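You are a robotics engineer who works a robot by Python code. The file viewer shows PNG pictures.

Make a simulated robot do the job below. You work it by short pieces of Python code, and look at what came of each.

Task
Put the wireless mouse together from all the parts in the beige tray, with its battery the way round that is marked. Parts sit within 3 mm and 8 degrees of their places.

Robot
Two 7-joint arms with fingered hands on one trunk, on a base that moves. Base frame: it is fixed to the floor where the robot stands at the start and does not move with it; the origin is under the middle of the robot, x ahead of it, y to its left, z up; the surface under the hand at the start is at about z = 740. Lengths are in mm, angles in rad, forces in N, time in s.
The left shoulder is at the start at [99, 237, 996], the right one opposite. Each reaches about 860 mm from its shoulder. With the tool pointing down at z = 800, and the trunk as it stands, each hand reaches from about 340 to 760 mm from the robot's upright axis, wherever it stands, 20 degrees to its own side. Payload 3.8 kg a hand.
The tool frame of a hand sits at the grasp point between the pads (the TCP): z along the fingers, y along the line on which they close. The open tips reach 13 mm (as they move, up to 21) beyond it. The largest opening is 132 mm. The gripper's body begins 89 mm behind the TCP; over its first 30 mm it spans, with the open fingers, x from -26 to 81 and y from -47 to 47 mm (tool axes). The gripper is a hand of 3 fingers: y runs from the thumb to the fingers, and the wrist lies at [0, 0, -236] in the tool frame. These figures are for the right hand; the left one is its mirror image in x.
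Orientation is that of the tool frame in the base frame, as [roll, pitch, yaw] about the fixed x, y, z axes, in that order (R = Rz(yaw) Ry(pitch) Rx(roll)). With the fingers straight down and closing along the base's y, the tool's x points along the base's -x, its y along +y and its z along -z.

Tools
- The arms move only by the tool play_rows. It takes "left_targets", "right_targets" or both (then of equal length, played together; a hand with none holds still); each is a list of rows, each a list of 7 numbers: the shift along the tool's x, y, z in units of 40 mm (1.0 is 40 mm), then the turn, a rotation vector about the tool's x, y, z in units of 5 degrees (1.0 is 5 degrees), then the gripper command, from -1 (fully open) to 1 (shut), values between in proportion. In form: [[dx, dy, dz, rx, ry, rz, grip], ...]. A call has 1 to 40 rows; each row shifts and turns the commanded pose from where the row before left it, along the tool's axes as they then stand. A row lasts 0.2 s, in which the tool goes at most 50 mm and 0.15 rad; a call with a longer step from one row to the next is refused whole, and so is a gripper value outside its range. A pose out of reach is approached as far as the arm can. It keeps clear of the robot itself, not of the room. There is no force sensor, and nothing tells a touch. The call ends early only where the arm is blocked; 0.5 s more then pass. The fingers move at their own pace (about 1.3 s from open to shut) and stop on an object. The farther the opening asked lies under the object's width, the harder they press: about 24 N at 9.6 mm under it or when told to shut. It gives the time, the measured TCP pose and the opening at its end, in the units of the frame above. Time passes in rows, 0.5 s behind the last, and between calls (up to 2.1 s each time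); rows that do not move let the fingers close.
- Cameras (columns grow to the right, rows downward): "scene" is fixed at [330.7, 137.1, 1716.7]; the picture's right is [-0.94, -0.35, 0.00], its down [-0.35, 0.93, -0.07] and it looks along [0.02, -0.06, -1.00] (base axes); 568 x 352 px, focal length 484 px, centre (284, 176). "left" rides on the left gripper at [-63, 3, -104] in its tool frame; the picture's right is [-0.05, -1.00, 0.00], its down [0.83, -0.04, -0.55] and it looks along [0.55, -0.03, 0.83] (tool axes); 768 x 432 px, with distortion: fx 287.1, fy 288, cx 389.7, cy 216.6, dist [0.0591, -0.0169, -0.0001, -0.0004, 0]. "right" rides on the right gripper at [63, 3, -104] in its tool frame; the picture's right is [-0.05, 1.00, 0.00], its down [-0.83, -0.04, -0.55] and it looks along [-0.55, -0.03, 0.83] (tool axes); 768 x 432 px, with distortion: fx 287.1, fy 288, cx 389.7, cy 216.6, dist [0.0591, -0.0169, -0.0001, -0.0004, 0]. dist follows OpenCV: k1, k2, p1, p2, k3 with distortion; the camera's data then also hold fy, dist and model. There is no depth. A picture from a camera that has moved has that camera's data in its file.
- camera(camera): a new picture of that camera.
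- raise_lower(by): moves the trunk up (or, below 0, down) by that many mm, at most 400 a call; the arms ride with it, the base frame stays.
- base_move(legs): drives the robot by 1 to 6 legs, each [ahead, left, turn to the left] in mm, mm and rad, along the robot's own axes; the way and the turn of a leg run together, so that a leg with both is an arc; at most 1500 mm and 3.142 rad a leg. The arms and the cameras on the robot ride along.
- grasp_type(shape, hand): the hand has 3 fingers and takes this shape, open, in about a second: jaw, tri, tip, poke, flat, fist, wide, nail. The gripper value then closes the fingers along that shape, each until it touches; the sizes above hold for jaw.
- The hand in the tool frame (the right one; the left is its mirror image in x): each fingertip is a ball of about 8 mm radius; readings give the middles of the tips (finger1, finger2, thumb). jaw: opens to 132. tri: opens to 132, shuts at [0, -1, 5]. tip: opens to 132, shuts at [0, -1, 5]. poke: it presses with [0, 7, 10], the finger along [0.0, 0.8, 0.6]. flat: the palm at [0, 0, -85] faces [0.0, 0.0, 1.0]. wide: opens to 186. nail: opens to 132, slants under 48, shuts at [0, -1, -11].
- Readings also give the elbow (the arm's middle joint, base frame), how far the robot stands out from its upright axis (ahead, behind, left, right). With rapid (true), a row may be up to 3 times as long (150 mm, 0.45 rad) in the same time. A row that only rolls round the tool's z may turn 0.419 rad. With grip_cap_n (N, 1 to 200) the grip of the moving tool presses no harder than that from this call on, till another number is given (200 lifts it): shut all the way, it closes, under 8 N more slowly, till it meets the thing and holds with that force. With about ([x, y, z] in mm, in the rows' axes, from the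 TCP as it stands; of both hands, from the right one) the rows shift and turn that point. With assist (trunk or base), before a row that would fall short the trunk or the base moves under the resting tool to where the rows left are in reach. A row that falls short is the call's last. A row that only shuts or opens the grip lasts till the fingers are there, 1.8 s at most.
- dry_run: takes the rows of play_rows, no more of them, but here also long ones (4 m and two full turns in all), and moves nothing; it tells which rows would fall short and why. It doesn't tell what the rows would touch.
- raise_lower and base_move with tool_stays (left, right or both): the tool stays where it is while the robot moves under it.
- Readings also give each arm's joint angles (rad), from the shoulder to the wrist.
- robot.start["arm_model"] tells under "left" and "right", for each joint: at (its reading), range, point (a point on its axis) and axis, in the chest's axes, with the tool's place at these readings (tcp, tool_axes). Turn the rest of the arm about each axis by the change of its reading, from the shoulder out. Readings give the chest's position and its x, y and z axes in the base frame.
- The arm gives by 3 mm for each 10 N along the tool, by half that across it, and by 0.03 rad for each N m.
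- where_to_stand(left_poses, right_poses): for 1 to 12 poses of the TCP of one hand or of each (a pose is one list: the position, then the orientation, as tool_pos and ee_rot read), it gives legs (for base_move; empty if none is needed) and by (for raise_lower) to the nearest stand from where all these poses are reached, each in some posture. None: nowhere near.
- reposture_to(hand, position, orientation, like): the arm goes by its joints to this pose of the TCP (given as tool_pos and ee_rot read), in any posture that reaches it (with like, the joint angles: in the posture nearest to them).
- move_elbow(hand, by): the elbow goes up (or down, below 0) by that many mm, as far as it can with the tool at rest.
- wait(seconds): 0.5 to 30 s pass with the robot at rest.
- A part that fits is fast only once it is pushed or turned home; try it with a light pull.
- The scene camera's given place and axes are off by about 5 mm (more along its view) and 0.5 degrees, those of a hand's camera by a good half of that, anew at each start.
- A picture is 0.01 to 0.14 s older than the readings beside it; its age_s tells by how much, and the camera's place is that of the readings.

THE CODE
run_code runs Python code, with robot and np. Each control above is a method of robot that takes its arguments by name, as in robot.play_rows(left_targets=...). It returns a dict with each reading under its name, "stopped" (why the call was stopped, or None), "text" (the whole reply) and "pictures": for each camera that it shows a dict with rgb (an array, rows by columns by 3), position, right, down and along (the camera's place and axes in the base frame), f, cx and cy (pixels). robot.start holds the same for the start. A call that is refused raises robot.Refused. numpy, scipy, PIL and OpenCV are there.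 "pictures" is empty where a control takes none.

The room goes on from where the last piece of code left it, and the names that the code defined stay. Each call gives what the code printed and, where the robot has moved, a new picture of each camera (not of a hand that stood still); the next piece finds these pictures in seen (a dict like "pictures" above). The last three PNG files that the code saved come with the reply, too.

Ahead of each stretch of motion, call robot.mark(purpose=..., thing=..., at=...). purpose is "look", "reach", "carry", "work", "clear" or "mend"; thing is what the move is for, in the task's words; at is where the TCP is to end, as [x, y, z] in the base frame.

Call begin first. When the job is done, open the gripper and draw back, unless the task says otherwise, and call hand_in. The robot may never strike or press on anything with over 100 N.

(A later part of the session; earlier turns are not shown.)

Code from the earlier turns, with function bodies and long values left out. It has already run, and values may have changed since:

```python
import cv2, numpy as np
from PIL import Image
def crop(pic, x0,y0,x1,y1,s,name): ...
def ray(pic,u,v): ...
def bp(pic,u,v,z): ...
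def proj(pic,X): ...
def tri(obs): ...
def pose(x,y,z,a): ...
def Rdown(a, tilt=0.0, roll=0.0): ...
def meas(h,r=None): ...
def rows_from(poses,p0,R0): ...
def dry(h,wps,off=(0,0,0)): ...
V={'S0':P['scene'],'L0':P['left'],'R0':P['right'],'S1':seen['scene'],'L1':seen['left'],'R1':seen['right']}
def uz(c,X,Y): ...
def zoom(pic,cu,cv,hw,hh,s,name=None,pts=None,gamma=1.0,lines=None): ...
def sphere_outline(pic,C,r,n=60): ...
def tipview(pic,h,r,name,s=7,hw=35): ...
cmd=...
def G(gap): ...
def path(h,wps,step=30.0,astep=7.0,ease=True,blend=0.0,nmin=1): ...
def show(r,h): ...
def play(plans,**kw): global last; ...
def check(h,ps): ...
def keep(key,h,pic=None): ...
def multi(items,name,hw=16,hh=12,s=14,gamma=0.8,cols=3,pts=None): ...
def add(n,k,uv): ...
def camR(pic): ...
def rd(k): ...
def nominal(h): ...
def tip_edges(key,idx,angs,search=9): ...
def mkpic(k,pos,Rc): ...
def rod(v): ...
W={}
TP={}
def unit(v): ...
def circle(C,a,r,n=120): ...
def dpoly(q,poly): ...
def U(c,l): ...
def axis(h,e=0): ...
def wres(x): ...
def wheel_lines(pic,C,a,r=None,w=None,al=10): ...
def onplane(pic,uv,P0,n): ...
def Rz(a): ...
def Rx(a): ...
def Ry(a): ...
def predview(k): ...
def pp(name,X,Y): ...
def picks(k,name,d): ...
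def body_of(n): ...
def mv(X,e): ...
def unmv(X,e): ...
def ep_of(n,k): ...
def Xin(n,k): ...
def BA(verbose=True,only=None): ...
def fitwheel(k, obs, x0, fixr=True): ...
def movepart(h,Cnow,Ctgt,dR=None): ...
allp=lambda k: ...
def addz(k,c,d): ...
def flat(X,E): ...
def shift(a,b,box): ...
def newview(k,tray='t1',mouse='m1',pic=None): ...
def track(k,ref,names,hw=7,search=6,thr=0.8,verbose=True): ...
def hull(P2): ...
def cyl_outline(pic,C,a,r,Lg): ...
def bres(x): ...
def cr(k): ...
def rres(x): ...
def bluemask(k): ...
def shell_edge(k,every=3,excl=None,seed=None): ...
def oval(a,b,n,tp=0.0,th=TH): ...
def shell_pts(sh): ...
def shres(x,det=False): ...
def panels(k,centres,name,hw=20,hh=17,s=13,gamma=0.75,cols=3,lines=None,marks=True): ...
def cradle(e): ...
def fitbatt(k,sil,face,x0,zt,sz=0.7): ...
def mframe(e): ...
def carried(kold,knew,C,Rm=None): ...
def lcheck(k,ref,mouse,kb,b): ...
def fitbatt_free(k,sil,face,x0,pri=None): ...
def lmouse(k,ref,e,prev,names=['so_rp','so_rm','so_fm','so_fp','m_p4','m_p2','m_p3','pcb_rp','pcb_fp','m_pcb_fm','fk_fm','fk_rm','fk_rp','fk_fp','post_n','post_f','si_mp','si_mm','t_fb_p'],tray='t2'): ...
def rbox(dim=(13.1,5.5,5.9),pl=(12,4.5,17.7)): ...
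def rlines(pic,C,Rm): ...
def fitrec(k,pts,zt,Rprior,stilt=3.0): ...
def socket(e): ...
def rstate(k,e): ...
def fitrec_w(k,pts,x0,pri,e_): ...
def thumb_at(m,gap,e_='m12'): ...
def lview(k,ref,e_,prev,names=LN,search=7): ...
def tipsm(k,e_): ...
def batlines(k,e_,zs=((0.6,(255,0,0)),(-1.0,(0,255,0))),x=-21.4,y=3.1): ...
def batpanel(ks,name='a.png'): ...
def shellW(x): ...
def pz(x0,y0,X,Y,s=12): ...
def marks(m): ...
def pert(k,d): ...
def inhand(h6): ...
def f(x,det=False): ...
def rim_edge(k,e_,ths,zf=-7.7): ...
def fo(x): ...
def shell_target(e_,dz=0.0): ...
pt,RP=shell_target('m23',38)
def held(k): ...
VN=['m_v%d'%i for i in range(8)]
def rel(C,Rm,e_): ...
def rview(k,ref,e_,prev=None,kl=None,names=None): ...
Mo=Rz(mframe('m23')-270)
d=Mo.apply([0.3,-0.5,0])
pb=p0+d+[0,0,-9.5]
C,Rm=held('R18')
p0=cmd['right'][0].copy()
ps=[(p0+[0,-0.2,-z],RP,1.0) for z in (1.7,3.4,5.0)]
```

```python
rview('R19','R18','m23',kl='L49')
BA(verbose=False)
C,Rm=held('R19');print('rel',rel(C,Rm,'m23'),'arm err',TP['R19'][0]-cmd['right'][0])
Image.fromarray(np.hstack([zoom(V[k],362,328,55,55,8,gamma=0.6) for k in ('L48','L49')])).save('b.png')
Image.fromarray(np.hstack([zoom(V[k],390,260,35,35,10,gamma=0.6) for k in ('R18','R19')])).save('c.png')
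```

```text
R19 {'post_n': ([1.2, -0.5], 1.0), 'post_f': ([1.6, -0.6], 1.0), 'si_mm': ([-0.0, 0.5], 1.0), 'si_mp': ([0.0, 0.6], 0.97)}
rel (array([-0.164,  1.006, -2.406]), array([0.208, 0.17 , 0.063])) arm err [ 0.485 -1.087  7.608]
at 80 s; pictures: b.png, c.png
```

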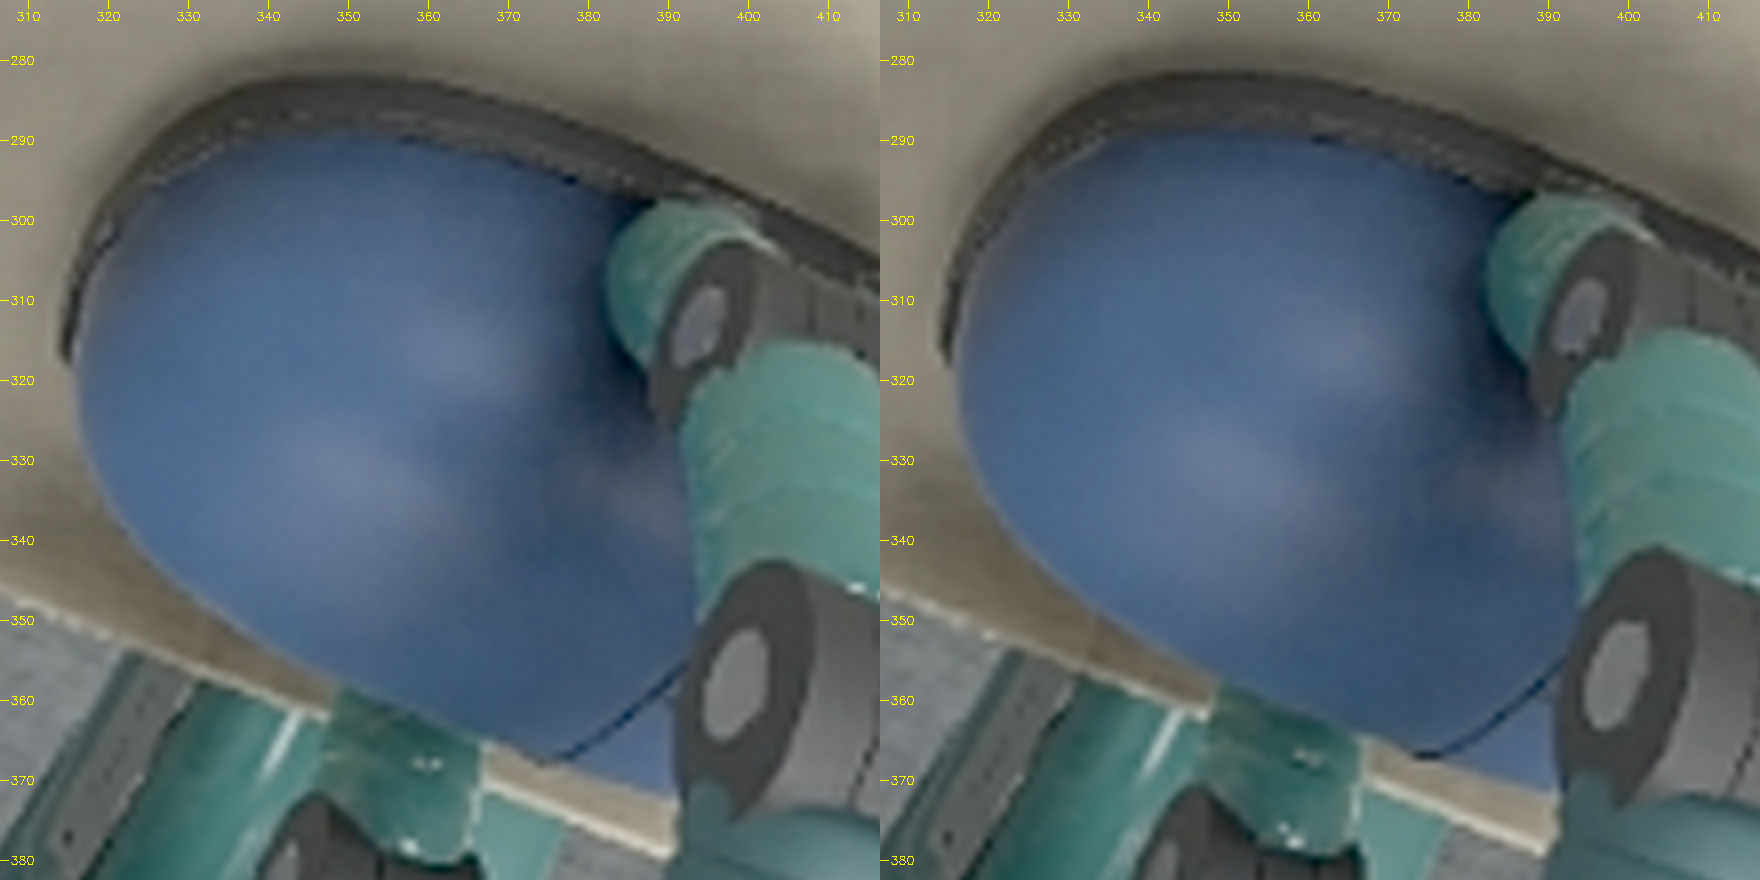

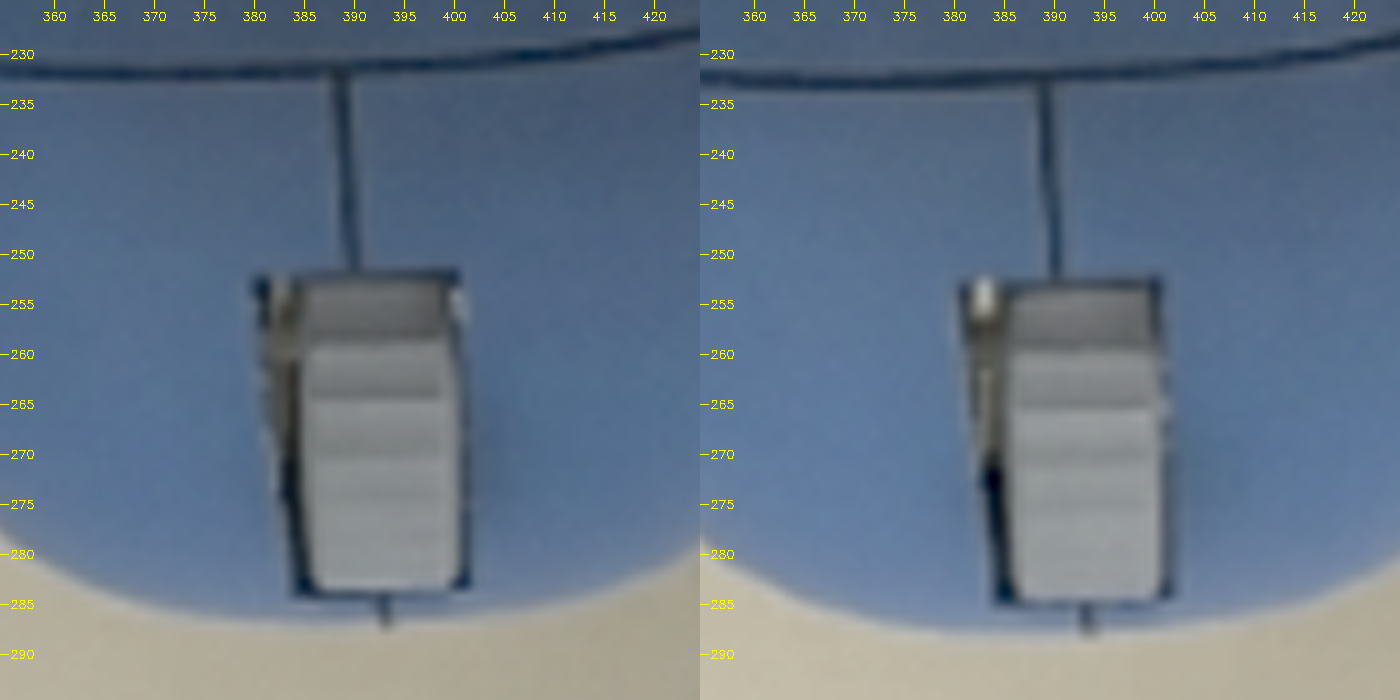

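```python
p0=cmd['right'][0].copy()
ps=[(p0+[0,0,z],RP,1.0) for z in (3.5,7,9.5,11.5)]
robot.mark(purpose='work',thing='top shell',at=ps[-1][0].round(1).tolist())
r=play({'right':ps})
```

```text
right t 81.0 stopped None pos [268.8 208.6 771.5] cmd [266.61 209.87 771.4 ] d [ 2.2 -1.3  0.1] rot err(deg, base) [ 0.1  -0.13  0.05]
  gap 52.8 tips [[12.3, 34.3, 4.7], [-12.6, 34.6, 5.1], [-0.1, -33.9, 3.8]] q [2.129, 0.398, -1.319, 1.824, 1.567, -1.585, 1.815]
at 81 s; pictures: scene, right
```

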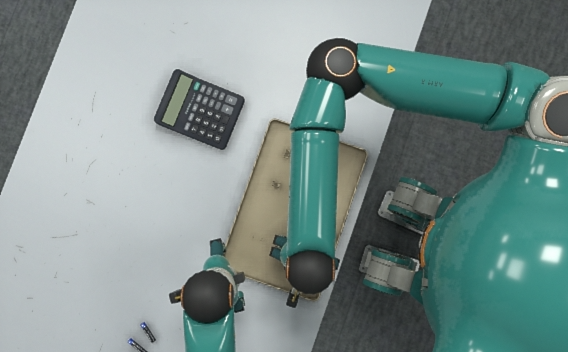

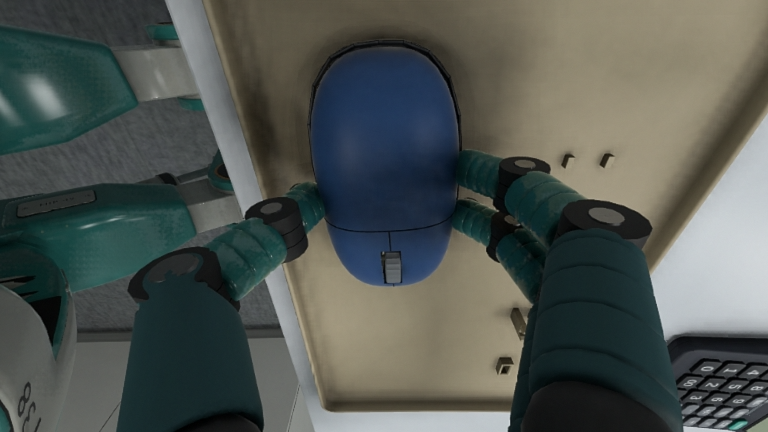

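```python
rview('R20','R19','m23',kl='L50')
BA(verbose=False)
C,Rm=held('R20');print('rel',rel(C,Rm,'m23'),'arm err',TP['R20'][0]-cmd['right'][0])
Image.fromarray(np.hstack([zoom(V[k],362,328,55,55,8,gamma=0.6) for k in ('L49','L50')])).save('b.png')
Image.fromarray(np.hstack([zoom(V[k],390,260,35,35,10,gamma=0.6) for k in ('R19','R20')])).save('c.png')
```

```text
R20 {'post_n': ([1.5, -0.6], 1.0), 'post_f': ([1.9, -1.0], 0.99), 'si_mm': ([0.8, -0.5], 1.0), 'si_mp': ([0.8, -0.3], 0.98)}
rel (array([1.045, 0.321, 1.412]), array([0.163, 0.049, 0.116])) arm err [ 1.783 -1.646 -0.089]
at 81 s; pictures: b.png, c.png
```

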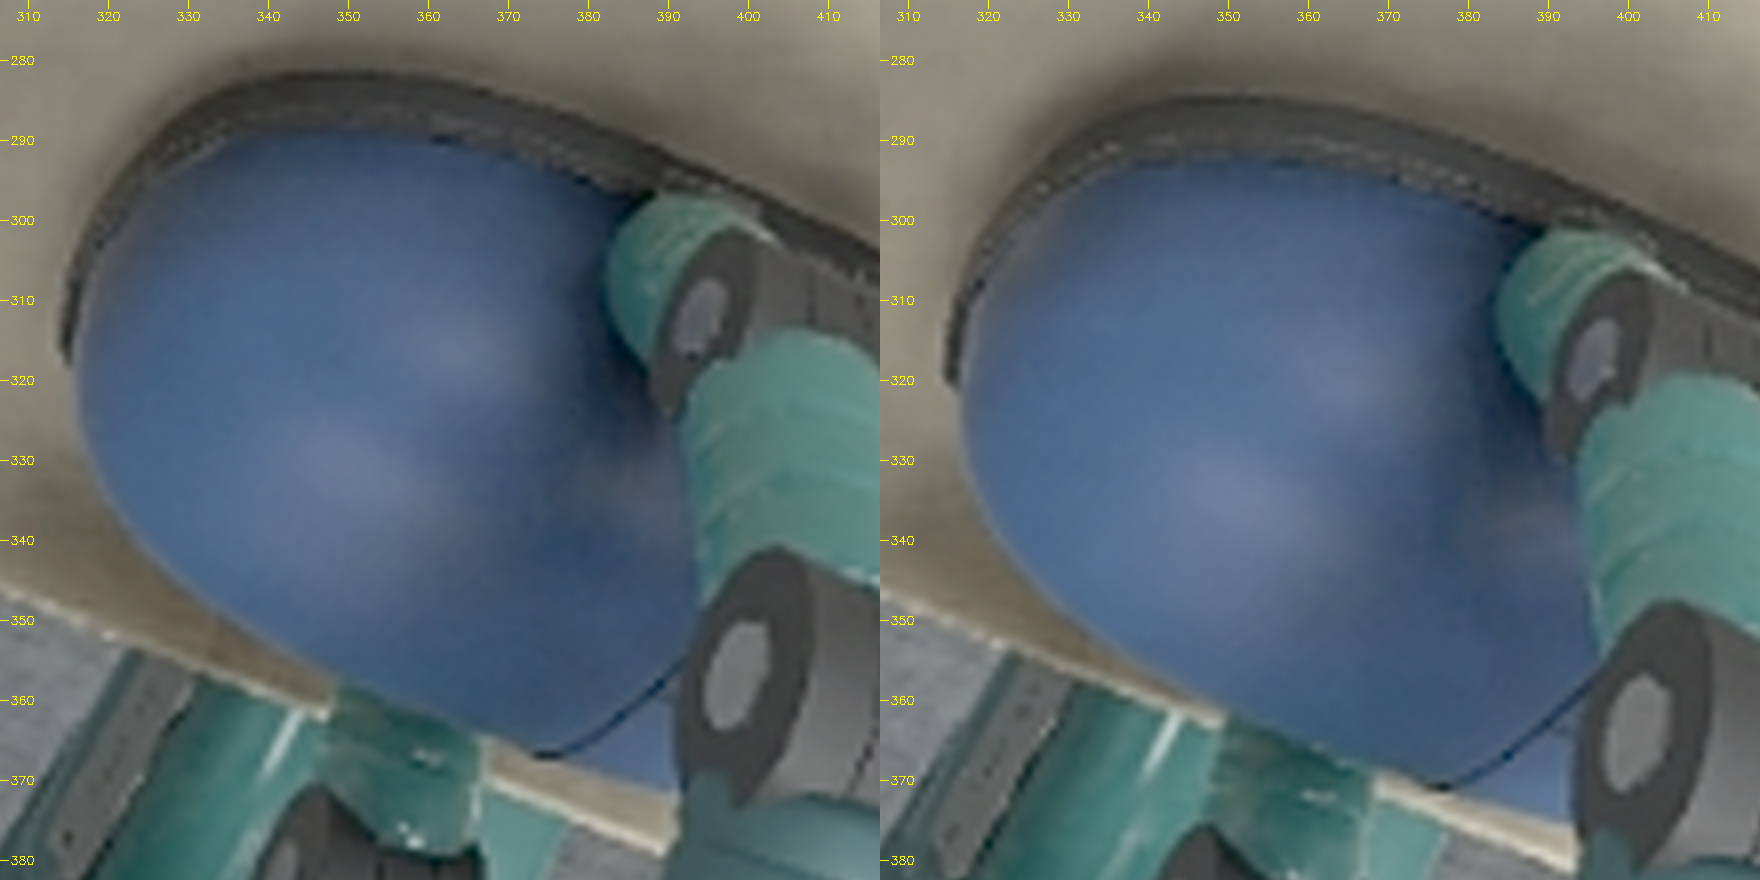

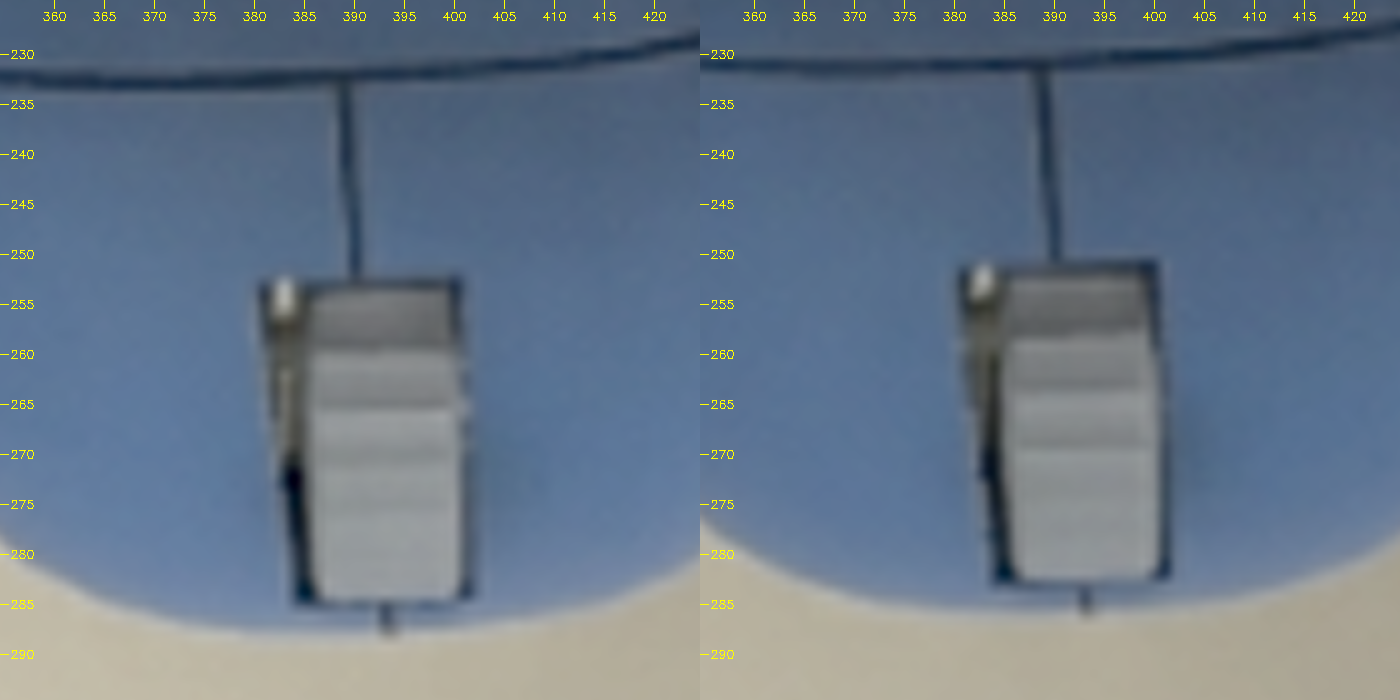

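```python
p0=cmd['right'][0].copy();pd=p0+[0,0,-4.0]
robot.mark(purpose='carry',thing='wireless mouse',at=pd.round(1).tolist())
r=play({'right':[(p0+[0,0,-2.2],RP,1.0),(pd,RP,1.0)]})
pe=np.array([285.,130,865])
robot.mark(purpose='clear',thing='wireless mouse',at=pe.round(1).tolist())
ps=[(pd,RP,G(62)),(pd,RP,G(76)),(pd+[0,0,3],RP,G(88)),(pd+[0,0,16],RP,G(92)),(pd+[0,0,38],RP,G(92)),(pd+[3,-12,62],RP,G(92)),(pd+[9,-38,80],RP,G(92)),(pd+[15,-65,92],RP,G(92)),(pe,RP,G(92))]
r=play({'right':ps})
```

```text
right t 81.5 stopped None pos [268.1 208.  767.7] cmd [266.61 209.87 767.4 ] d [ 1.5 -1.9  0.3] rot err(deg, base) [ 0.1  -0.13 -0.06]
  gap 52.8 tips [[12.3, 34.3, 4.7], [-12.6, 34.6, 5.1], [-0.1, -33.9, 3.8]] q [2.124, 0.398, -1.323, 1.827, 1.562, -1.583, 1.817]
right t 84.8 stopped None pos [286.3 130.7 866.4] cmd [285. 130. 865.] d [1.3 0.7 1.4] rot err(deg, base) [ 0.11 -0.25  0.05]
  gap 89.5 tips [[12.0, 54.3, 4.6], [-11.2, 53.9, 4.7], [-0.5, -54.9, 4.1]] q [2.19, 0.66, -1.133, 1.979, 1.763, -1.731, 1.754]
at 85 s; pictures: scene, right
```

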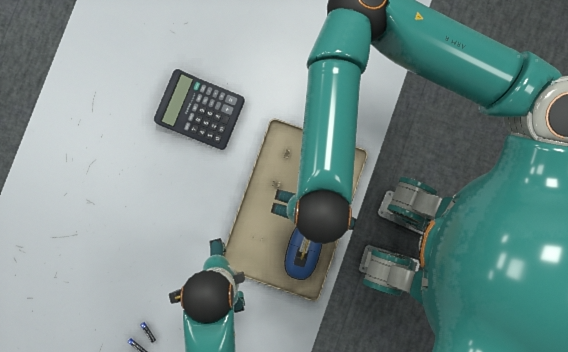

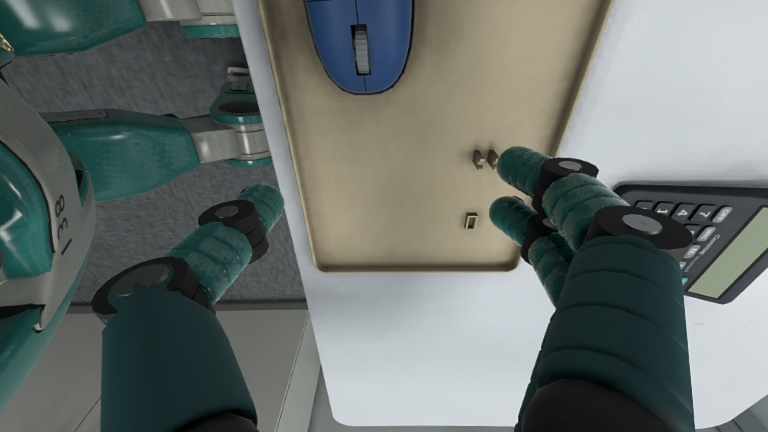

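```python
pl=robot.camera(camera='left')['pictures']['left'];pr=robot.camera(camera='right')['pictures']['right'];psn=robot.camera(camera='scene')['pictures']['scene']
zoom(pl,382,332,80,62,8,'a.png',gamma=0.6)
s0=robot.start['pictures']['scene']['rgb']
Image.fromarray(np.hstack([s0,psn['rgb']])).resize((1988,616),Image.LANCZOS).save('b.png')
Image.fromarray(pr['rgb']).resize((1152,648),Image.LANCZOS).save('c.png')
```

```text
a.png crop (302, 270, 8)
at 85 s; pictures: a.png, b.png, c.png
```

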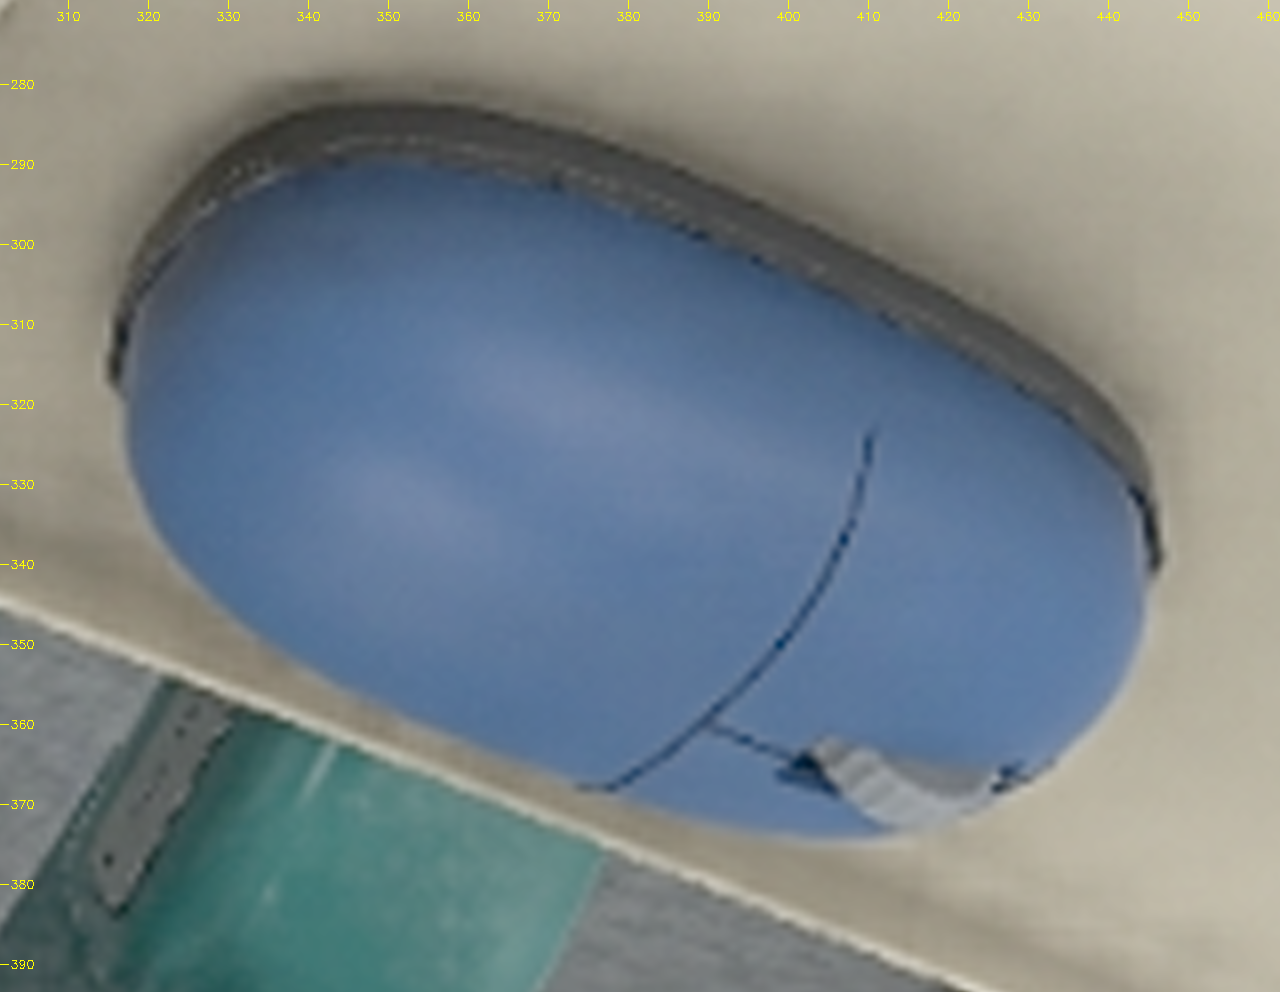

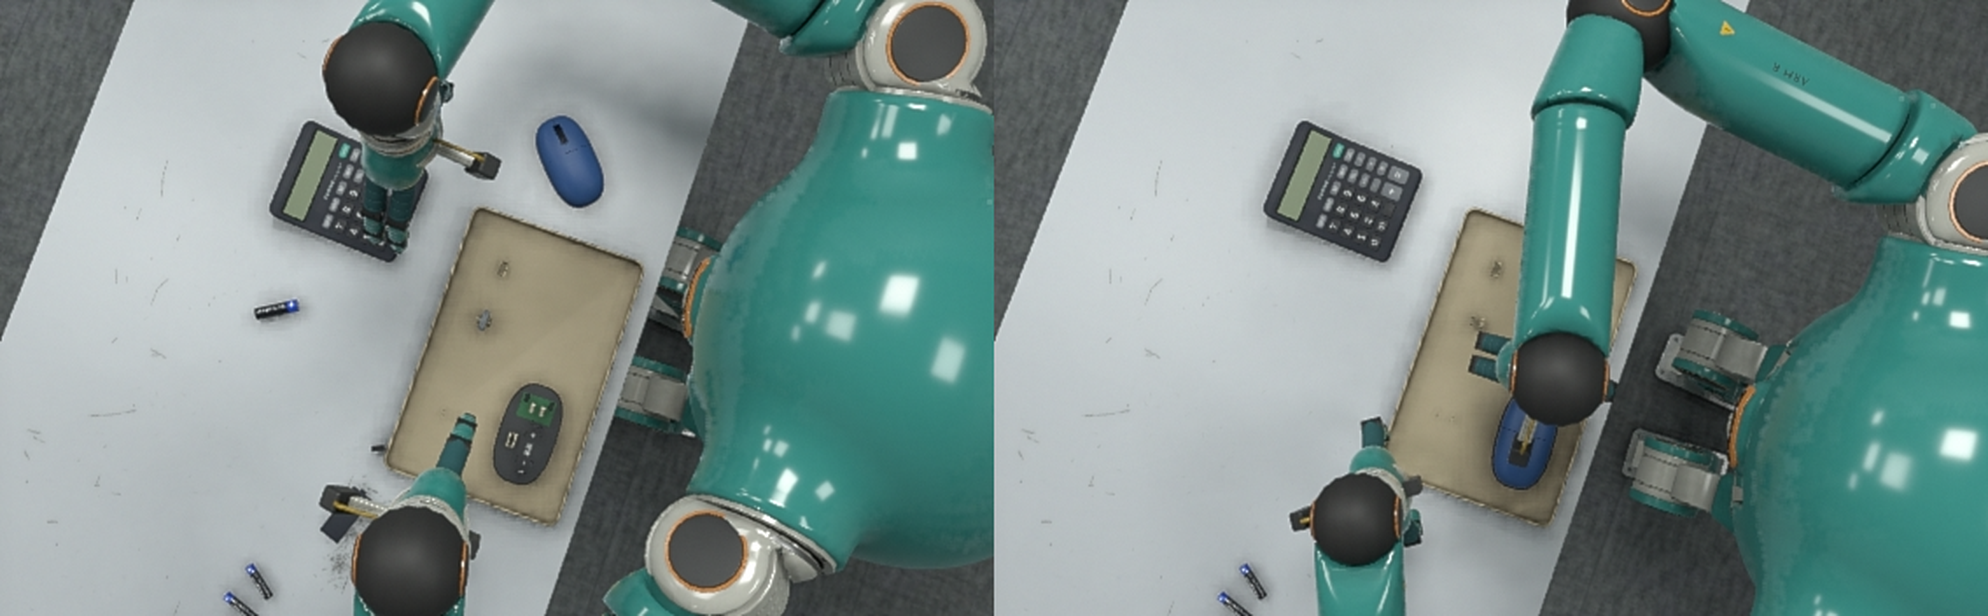

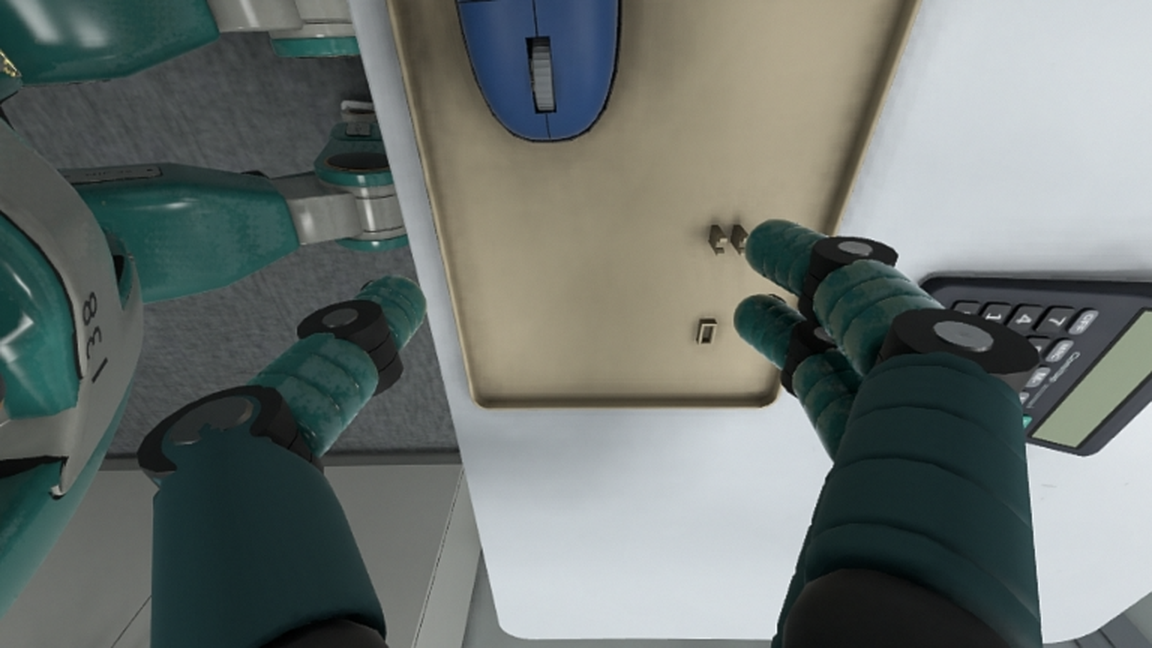

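Request:
hand_in()

```text
Handed in.
```

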